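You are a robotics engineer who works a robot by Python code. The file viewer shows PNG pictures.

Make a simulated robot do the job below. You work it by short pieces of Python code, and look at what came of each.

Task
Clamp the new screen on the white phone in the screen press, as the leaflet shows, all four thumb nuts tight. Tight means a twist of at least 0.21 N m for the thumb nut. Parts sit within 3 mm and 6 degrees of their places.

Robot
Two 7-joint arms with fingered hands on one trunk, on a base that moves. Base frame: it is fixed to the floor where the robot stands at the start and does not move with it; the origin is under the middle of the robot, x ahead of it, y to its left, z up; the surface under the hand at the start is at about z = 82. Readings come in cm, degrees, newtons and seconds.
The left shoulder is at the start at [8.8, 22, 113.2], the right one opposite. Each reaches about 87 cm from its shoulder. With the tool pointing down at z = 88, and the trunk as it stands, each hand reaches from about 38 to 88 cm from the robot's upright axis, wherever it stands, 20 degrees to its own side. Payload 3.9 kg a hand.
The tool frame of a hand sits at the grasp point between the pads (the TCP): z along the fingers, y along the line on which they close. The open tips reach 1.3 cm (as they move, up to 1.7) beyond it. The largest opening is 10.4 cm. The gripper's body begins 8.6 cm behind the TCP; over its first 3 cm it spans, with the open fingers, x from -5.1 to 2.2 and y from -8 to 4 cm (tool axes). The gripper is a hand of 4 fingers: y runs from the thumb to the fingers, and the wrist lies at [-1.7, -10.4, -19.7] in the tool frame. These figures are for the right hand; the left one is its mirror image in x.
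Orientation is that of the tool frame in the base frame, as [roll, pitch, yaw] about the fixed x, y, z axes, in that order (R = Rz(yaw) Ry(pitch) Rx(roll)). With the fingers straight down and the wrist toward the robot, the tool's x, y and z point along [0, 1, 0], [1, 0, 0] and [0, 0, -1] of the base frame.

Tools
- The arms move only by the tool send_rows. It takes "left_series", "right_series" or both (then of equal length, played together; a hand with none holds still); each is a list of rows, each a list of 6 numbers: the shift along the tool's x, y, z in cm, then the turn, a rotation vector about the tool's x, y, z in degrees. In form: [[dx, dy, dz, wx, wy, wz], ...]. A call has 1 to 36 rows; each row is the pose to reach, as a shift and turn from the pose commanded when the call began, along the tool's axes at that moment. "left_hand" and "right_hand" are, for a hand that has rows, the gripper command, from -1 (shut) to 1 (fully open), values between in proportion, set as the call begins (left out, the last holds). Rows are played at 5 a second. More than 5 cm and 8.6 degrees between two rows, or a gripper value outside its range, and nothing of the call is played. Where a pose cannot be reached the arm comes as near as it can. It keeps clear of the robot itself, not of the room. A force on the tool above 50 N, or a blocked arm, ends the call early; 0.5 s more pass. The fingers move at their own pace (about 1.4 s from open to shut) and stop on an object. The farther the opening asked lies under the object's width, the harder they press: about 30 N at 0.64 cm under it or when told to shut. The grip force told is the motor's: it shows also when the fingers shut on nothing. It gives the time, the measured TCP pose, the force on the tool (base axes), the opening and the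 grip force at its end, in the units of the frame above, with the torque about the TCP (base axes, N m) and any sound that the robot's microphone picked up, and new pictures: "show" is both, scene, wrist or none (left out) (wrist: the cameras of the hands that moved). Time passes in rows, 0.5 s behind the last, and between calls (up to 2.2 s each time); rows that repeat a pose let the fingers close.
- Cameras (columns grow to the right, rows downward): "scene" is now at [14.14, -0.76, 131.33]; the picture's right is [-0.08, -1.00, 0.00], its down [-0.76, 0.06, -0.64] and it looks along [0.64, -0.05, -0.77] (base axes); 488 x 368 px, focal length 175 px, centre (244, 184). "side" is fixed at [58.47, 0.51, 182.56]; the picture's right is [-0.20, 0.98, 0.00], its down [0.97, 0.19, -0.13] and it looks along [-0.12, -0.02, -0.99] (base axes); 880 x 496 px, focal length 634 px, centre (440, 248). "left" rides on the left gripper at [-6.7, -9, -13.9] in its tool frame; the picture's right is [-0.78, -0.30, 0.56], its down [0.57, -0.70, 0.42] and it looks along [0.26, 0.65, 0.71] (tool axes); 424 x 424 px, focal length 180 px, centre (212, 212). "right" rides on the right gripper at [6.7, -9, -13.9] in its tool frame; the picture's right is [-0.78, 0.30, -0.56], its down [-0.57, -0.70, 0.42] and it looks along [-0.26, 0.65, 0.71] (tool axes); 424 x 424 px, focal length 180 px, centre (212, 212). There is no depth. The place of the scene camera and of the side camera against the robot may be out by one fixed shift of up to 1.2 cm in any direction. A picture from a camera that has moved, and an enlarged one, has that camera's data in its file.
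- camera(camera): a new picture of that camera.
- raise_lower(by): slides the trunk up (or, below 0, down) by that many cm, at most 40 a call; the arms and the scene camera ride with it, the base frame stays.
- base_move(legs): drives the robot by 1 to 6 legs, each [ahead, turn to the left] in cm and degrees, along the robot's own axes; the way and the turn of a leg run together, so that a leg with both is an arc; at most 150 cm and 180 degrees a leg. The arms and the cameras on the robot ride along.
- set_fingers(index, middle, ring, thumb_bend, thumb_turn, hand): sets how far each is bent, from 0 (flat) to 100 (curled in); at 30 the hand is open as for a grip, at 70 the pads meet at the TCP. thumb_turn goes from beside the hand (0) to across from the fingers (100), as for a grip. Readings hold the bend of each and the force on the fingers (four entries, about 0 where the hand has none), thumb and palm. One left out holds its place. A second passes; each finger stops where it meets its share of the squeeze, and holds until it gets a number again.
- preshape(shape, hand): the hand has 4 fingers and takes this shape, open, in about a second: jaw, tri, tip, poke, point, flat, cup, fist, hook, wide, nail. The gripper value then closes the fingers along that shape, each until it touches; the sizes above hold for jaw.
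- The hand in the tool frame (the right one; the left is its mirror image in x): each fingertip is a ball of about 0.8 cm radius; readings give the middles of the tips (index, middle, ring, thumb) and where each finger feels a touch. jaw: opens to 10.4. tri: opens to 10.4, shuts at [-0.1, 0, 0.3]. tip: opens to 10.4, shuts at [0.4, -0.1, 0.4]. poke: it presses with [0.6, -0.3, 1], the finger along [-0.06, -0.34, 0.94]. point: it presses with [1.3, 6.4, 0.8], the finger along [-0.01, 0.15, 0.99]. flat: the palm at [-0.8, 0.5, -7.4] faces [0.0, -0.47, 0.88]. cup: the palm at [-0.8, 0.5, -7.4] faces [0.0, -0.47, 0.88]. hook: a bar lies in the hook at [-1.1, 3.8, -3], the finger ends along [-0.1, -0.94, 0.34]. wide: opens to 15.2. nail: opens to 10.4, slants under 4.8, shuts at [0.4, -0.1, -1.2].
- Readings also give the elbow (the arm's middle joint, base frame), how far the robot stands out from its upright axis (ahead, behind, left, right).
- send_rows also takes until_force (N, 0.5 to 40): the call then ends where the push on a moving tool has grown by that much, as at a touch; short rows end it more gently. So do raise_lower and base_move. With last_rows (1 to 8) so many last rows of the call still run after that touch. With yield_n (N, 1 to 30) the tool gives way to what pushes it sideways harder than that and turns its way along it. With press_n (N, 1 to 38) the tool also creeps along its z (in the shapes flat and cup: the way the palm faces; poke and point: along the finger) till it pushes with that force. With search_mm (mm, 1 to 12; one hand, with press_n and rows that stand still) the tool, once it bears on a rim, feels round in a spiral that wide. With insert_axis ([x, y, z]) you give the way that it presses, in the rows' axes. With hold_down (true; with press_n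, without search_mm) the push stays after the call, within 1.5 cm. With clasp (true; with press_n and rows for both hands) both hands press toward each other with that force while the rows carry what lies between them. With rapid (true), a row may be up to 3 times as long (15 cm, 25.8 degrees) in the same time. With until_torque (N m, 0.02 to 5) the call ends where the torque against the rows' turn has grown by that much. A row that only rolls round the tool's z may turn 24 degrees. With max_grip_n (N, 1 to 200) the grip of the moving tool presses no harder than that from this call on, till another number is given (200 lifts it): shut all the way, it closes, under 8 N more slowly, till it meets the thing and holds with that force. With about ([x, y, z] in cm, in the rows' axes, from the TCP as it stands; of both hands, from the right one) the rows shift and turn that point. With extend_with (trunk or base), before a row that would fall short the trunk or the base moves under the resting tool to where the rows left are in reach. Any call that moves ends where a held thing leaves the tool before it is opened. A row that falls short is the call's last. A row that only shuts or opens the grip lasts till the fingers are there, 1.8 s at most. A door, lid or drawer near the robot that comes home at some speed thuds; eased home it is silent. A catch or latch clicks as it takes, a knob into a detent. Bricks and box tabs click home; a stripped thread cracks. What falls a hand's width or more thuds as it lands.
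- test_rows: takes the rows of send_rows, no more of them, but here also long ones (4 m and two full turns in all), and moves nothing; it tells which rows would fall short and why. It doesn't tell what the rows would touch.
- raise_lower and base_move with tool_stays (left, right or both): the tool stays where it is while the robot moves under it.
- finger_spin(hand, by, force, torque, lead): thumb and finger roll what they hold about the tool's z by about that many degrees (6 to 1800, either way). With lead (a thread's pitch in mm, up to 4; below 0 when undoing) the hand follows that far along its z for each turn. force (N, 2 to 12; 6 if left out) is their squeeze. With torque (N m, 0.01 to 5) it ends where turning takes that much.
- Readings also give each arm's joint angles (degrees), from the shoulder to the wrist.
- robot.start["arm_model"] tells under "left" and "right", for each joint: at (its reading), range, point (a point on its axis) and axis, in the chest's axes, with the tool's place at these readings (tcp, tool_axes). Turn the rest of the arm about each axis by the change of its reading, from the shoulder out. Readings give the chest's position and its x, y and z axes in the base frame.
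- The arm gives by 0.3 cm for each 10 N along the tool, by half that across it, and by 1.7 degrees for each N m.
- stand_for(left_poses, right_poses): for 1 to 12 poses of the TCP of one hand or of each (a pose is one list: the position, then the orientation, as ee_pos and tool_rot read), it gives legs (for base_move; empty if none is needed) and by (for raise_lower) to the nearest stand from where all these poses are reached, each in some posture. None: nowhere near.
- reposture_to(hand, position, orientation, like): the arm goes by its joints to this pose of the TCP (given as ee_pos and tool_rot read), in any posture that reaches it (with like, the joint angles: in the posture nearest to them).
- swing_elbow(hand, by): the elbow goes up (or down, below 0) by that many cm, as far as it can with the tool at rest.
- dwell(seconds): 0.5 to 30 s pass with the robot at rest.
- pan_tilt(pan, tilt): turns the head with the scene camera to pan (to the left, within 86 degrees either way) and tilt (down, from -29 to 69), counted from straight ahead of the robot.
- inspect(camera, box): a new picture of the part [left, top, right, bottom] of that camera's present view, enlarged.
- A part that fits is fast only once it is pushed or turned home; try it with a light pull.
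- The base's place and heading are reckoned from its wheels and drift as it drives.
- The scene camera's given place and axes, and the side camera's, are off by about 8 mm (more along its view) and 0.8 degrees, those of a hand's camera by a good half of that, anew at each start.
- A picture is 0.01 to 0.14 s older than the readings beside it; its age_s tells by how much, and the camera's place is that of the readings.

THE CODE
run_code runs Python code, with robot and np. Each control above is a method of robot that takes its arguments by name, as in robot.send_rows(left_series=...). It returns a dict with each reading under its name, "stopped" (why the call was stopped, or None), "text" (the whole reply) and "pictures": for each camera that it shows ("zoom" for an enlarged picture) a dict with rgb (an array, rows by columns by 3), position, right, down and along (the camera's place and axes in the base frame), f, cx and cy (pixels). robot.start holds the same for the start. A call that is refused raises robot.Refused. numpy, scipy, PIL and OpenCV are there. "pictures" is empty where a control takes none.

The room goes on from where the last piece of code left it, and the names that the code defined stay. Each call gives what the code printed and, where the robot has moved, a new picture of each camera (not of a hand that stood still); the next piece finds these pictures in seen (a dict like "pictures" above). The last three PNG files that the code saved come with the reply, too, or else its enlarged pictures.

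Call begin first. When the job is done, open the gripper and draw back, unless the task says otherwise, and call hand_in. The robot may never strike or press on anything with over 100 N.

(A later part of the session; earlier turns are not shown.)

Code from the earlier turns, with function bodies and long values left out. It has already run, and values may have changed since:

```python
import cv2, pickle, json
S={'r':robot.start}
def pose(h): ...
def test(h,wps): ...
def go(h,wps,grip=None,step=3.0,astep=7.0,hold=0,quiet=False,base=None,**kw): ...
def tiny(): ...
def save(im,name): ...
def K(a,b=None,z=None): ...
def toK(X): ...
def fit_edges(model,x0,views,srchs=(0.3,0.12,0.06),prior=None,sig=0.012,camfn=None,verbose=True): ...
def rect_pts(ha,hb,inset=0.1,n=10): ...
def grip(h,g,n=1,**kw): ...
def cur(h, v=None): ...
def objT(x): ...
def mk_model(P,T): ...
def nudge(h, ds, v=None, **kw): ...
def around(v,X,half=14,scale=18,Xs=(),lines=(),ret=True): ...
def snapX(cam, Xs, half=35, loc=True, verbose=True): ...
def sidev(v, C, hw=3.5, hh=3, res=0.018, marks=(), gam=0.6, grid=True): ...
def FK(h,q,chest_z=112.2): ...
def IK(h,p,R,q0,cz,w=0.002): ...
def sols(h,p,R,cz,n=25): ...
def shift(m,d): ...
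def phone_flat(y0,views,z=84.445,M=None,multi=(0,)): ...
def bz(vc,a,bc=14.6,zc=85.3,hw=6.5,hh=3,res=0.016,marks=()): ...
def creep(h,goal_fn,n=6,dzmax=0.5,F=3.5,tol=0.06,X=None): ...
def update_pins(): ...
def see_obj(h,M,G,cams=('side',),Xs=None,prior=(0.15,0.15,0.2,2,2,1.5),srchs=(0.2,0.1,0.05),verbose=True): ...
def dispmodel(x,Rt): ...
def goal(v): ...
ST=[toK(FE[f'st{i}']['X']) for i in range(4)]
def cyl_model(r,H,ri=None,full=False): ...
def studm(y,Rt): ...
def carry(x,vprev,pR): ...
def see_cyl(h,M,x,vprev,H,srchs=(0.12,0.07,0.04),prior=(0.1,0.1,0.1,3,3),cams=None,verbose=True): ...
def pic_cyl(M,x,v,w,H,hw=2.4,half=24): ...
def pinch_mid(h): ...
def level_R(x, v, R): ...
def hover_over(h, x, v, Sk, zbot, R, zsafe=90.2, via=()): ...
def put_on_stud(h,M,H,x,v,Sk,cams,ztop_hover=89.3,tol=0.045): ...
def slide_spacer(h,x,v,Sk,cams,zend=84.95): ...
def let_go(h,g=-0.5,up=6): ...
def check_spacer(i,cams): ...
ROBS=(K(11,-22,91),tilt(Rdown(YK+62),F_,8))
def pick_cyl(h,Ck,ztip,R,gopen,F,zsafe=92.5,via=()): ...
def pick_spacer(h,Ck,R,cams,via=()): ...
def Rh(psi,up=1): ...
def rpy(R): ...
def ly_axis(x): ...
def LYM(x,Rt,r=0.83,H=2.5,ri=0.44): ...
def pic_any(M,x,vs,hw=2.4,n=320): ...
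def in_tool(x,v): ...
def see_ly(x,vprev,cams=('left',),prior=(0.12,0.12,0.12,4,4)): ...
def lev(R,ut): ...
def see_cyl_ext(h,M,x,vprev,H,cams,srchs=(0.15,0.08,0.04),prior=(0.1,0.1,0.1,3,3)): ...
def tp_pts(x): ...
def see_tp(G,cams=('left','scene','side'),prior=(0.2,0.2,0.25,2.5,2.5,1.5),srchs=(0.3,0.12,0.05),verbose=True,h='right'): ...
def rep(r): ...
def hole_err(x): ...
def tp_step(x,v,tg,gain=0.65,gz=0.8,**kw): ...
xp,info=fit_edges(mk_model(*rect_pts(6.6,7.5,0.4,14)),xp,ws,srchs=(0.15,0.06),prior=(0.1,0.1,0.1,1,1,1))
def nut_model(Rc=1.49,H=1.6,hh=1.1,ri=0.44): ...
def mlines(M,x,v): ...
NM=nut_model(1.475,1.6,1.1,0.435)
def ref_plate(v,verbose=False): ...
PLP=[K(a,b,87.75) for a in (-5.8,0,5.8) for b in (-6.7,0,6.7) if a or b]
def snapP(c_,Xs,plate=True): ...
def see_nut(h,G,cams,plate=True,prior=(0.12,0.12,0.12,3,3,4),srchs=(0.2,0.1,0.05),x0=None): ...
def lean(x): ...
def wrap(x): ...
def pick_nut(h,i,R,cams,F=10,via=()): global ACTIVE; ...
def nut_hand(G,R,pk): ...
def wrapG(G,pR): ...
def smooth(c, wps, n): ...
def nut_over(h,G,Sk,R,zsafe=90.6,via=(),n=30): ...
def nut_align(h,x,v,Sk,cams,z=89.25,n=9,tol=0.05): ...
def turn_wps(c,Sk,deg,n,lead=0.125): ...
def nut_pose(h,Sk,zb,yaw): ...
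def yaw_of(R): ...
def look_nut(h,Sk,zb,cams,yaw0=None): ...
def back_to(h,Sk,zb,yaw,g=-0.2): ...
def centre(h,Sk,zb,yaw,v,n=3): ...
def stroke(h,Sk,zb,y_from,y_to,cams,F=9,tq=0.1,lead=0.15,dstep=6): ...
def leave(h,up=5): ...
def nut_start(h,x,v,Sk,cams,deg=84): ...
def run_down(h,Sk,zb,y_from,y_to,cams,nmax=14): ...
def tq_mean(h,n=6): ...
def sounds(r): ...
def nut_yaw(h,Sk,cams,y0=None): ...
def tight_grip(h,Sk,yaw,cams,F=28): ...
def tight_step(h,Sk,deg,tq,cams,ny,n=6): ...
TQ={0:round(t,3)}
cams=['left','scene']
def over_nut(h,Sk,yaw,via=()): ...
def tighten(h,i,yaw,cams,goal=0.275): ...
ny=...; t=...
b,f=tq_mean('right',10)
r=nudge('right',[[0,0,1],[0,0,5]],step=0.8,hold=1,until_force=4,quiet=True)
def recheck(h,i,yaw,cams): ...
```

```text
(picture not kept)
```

```python
tiny()
c=cur('right'); wp=[(K(10,-21,94),ROBS[1]),ROBS]
t=test('right',wp); assert t.startswith('every'),t
r=go('right',wp,base=c,hold=2,quiet=True)
def survey():
    ws=[snapX(c_,PLP+[K(s) for s in ST]+[K(a,b,84.4) for a in (-6,6) for b in (-9,9)]) for c_ in ('right','left','scene','side')]
    xq,info=fit_edges(mk_model(*rect_pts(6.6,7.5,2.8,12)),xp,ws,srchs=(0.4,0.15,0.06),prior=(0.3,0.3,0.1,1,1,2))
    R,t=objT(xq-[xp[0],xp[1],0,0,0,xp[5]])
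    for i in range(4):
        s=toK(t+R@np.r_[ST[i][:2],0]); best=None
        for y0 in (-10,0,10):
            x,info=fit_edges(NM,[s[0],s[1],87.75,0,0,y0],ws,srchs=(0.15,0.08,0.05),prior=(0.08,0.08,0.1,1.5,1.5,8),verbose=False)
            if best is None or info['inl']>best[1]['inl']: best=(x,info)
        print('nut on stud',i,best[0]-np.r_[ST[i][:2],0,0,0,0],round(best[1]['inl'],2))
    return ws,xq
print(xp)
ws,xq=survey()
save(np.vstack([np.hstack([cv2.resize(around(w,K(0,0,87),half=hf,scale=6),(600,600)) for w,hf in pr]) for pr in (((ws[0],72),(ws[1],72)),((ws[2],36),(ws[3],78)))]),'t.png')
```

```text
[-0.025 -0.026 87.752 -0.002 -0.02   0.435]
  loc right: n=4 med=0.003 max=0.005 shift [-0.096 -0.056 -0.051  0.051 -0.041 -0.037]
  loc left no features
  loc scene: n=4 med=0.010 max=0.018 shift [-0.008  0.03  -0.031 -0.029 -0.01  -0.003]
fit [ 0.018 -0.041 87.74   0.002  0.045  0.1  ] n 150 inl 0.82 med 0.009
nut on stud 0 [ 0.154 -0.055 87.715  0.061 -1.416 -8.041] 0.65
nut on stud 1 [ 0.031 -0.043 87.723  0.218 -0.262 10.342] 0.56
nut on stud 2 [ 0.12  -0.01  87.712 -0.242 -0.204 15.339] 0.68
nut on stud 3 [ 0.043  0.012 87.721  0.155  0.045 -7.933] 0.7
at 2076 s; pictures: scene, right, side, t.png
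```

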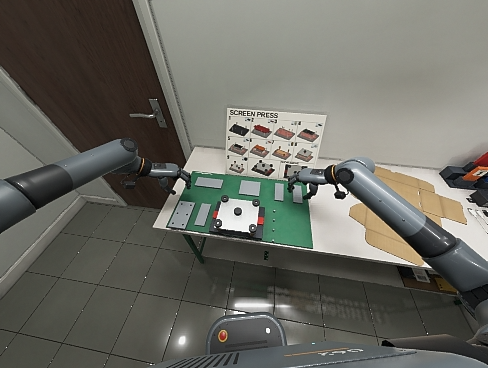

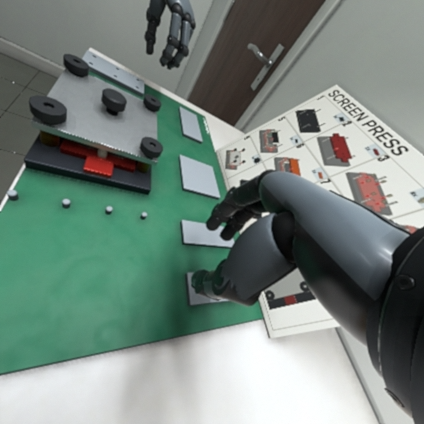

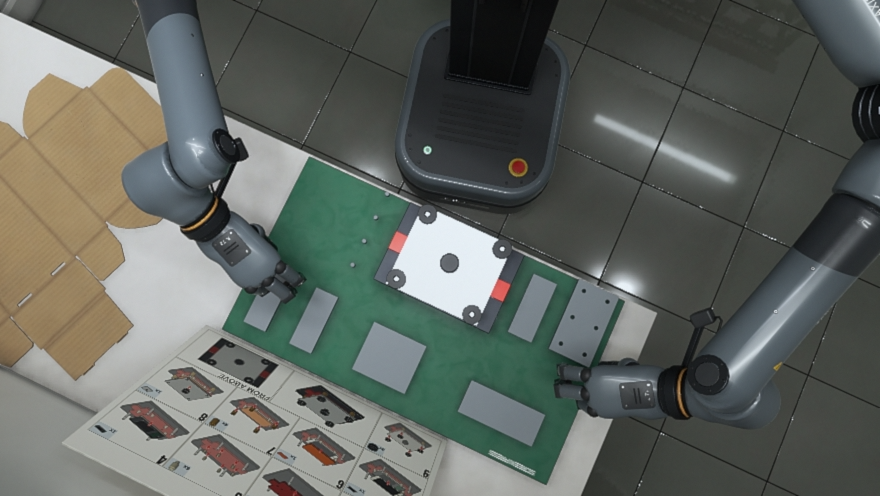

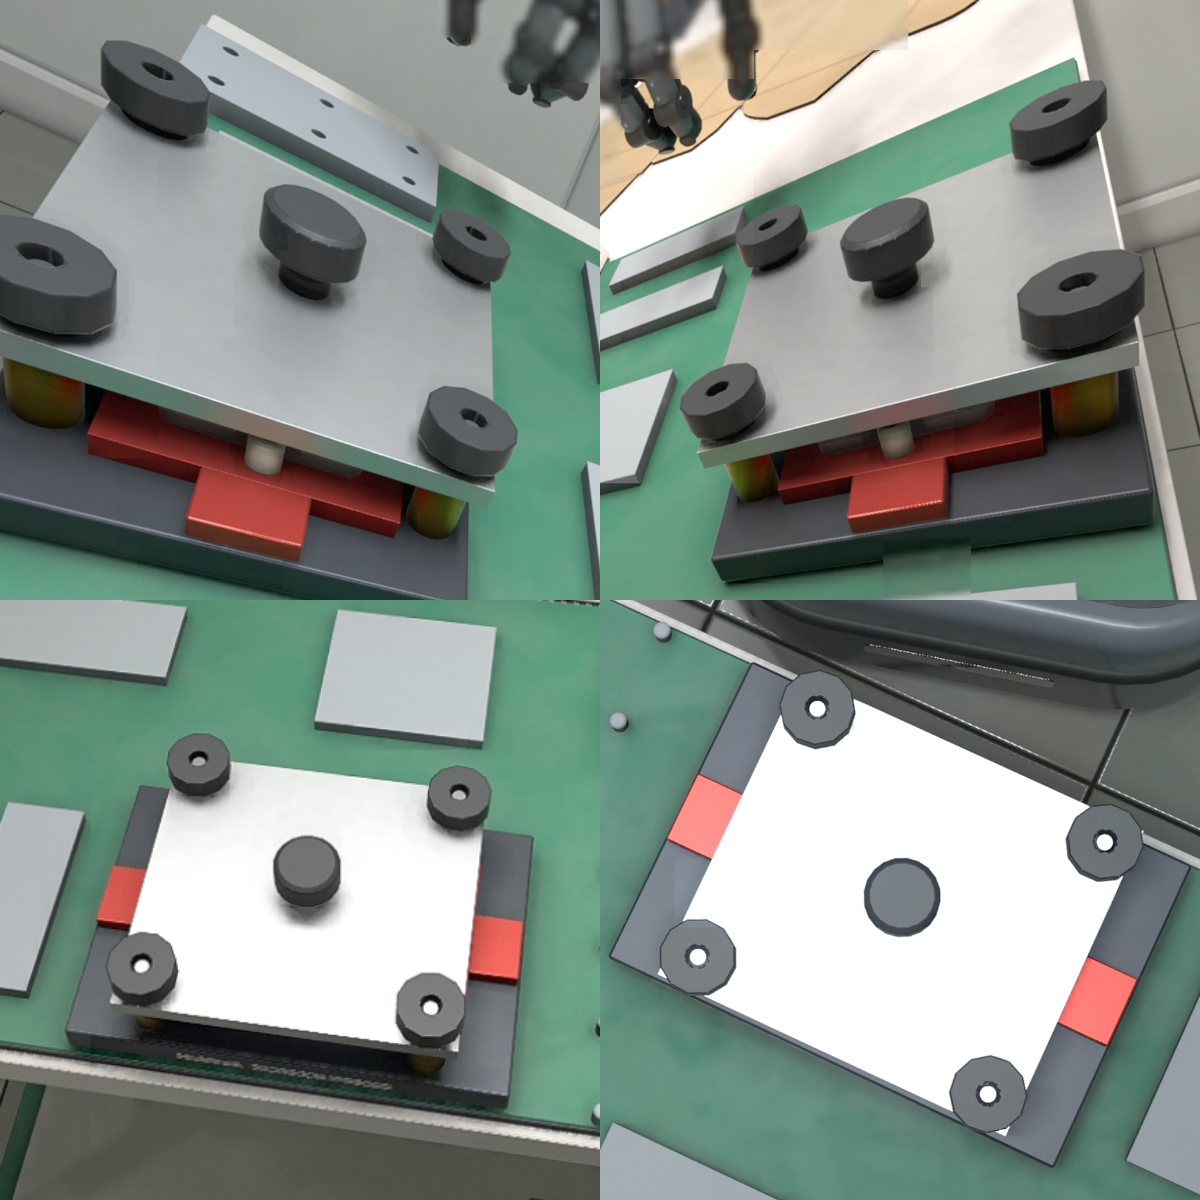

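```python
tiny()
h='right'; Sk=ST[3]+[0.04,0.01,0]
over_nut(h,Sk,160); v=snapX(h,[K(Sk)],verbose=False); v=centre(h,Sk,87.75,160,v)
r=grip(h,-1,14,max_grip_n=28); y0=yaw_of(cur(h)[1])
for k in range(10):
    c=cur(h); r=go(h,turn_wps(c,Sk,3,3,0.0),base=c,hold=1,quiet=True,until_torque=0.2)
    t,f=tq_mean(h,4)
    if t.mean()>0.23: t=np.r_[t,tq_mean(h,6)[0]]
    print(round(y0-yaw_of(cur(h)[1]),1),round(float(t.mean()),3),f.round(1),sounds(r))
    if t.mean()>0.28 or sounds(r): break
leave(h)
```

```text
down None
3.0 0.182 [ 0.3 -2.9  0.3] []
5.7 0.231 [-2.6 -0.5  0.1] []
8.8 0.15 [-3.7  0.3  0. ] []
12.0 0.13 [-2.2  2.1 -0.1] []
14.5 0.252 [-2.4  1.3  0.1] []
17.9 0.278 [-3.1  1.6 -0.1] []
20.6 0.301 [-2.3  3.4  0. ] []
at 2125 s; pictures: scene, right, side, t.png
```

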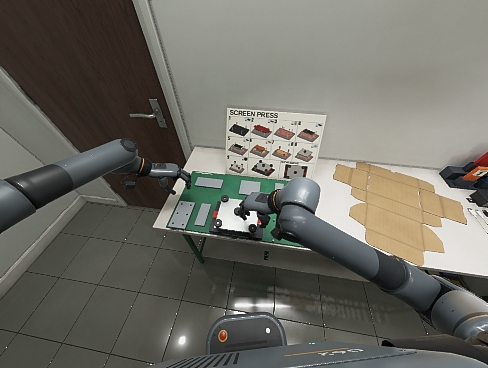

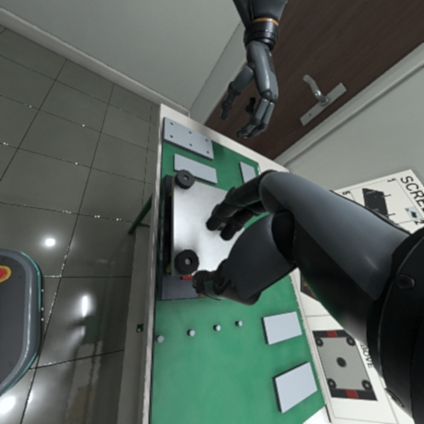

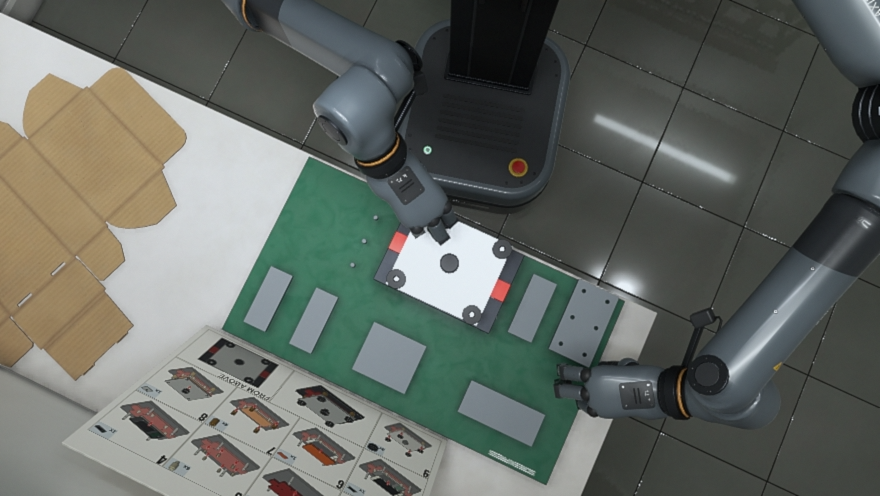

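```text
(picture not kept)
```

```python
tiny()
c=cur('right'); wp=[(K(2,-18,95),ROBS[1]),(K(9,-31,93),ROBS[1]),(K(9,-31,87.5),ROBS[1])]
t=test('right',wp); assert t.startswith('every'),t
r=go('right',wp,base=c,hold=2,quiet=True); print(r['stopped'])
ws,xq=survey()
w=snapX('right',[K(a,b,85.8) for a in (-4,0,4) for b in (-7,-3)],verbose=False)
wl=snapX('left',[K(a,b,85.8) for a in (-4,0,4) for b in (7,3)],verbose=False)
save(np.vstack([sidev(w,K(0,-6,86.2),hw=9,hh=4,res=0.016,gam=0.55),sidev(wl,K(0,6,86.2),hw=9,hh=4,res=0.016,gam=0.55)]),'t.png')
```

```text
None
  loc right: n=4 med=0.009 max=0.029 shift [-0.145 -0.047 -0.027  0.048 -0.035 -0.063]
  loc left no features
  loc scene: n=4 med=0.010 max=0.012 shift [-0.005  0.034 -0.031 -0.036 -0.009 -0.006]
fit [ 0.048 -0.025 87.666 -0.031  0.312  0.163] n 156 inl 0.61 med 0.017
nut on stud 0 [ 0.106  0.024 87.64   0.384 -0.09  14.046] 0.56
nut on stud 1 [  0.015   0.057  87.646   0.333   0.051 -16.475] 0.61
nut on stud 2 [ 0.098  0.017 87.655  0.124  0.691 -8.561] 0.6
nut on stud 3 [ 0.071  0.03  87.659  0.036 -0.354 16.643] 0.61
at 2128 s; pictures: scene, right, side, t.png
```

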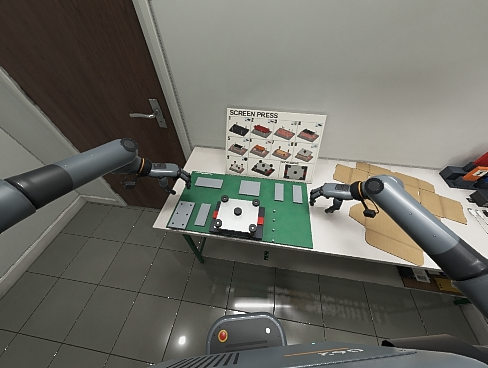

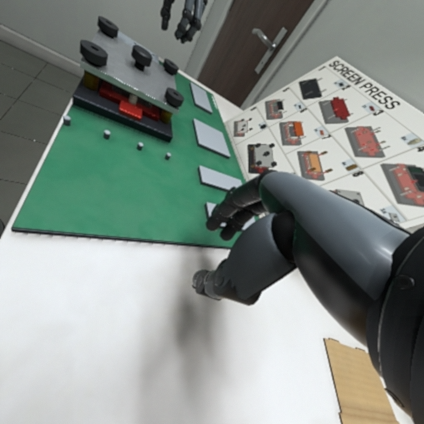

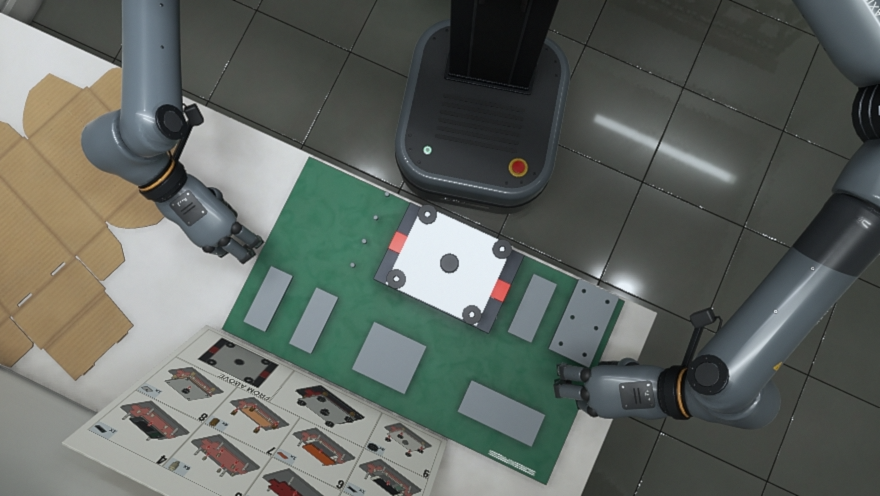

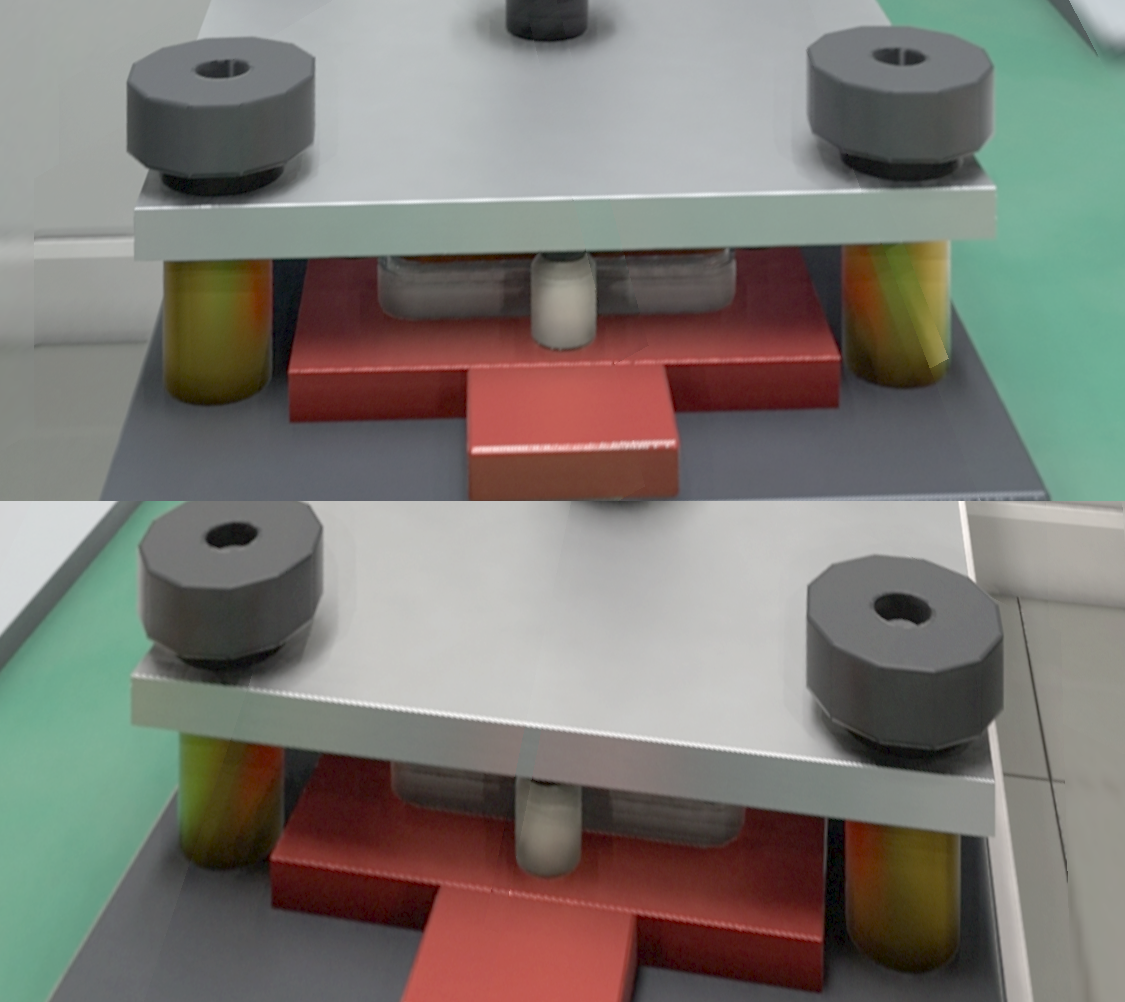

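```python
tiny()
for h,pk in (('right',(4,-31,101)),('left',(2,28,101))):
    c=cur(h); wp=[(np.r_[c[0][:2],97],c[1]),(K(pk),c[1])]
    t=test(h,wp); assert t.startswith('every'),t
    r=go(h,wp,base=c,hold=1,quiet=True); print(h,r['stopped'])
    r=grip(h,1,8); print(r[h+'_opening'],toK(pose(h)[0]),sounds(r))
```

```text
right None
9.58 [  4.185 -30.845 101.23 ] []
left None
10.39 [  2.164  28.076 101.02 ] []
at 2141 s; pictures: scene, right, left, side, t.png
```

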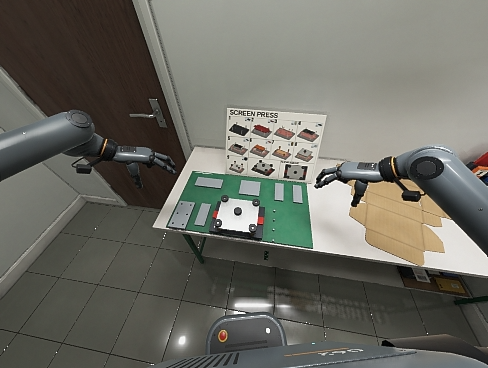

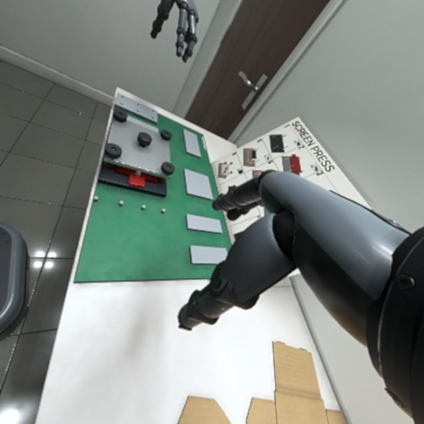

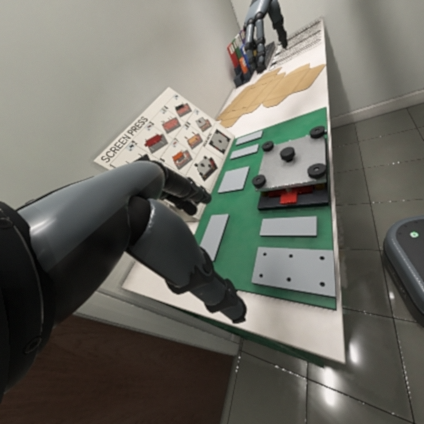

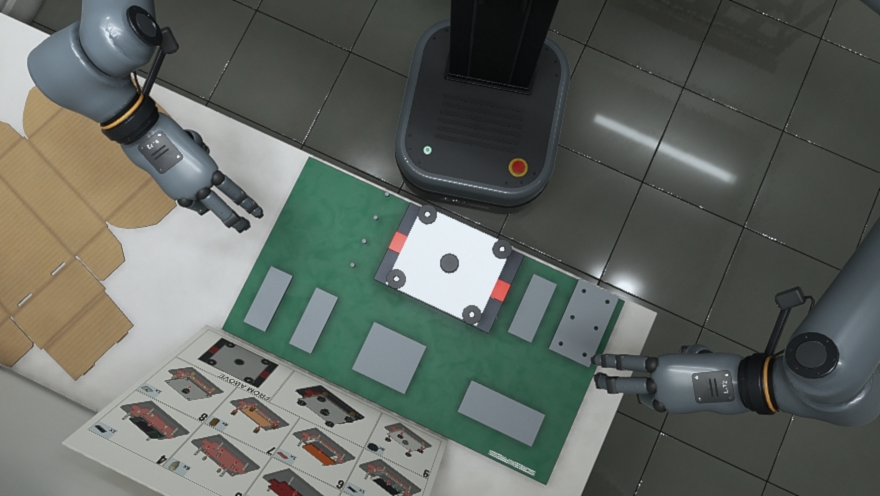

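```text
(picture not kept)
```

Request:
hand_in()

```text
Handed in.
```

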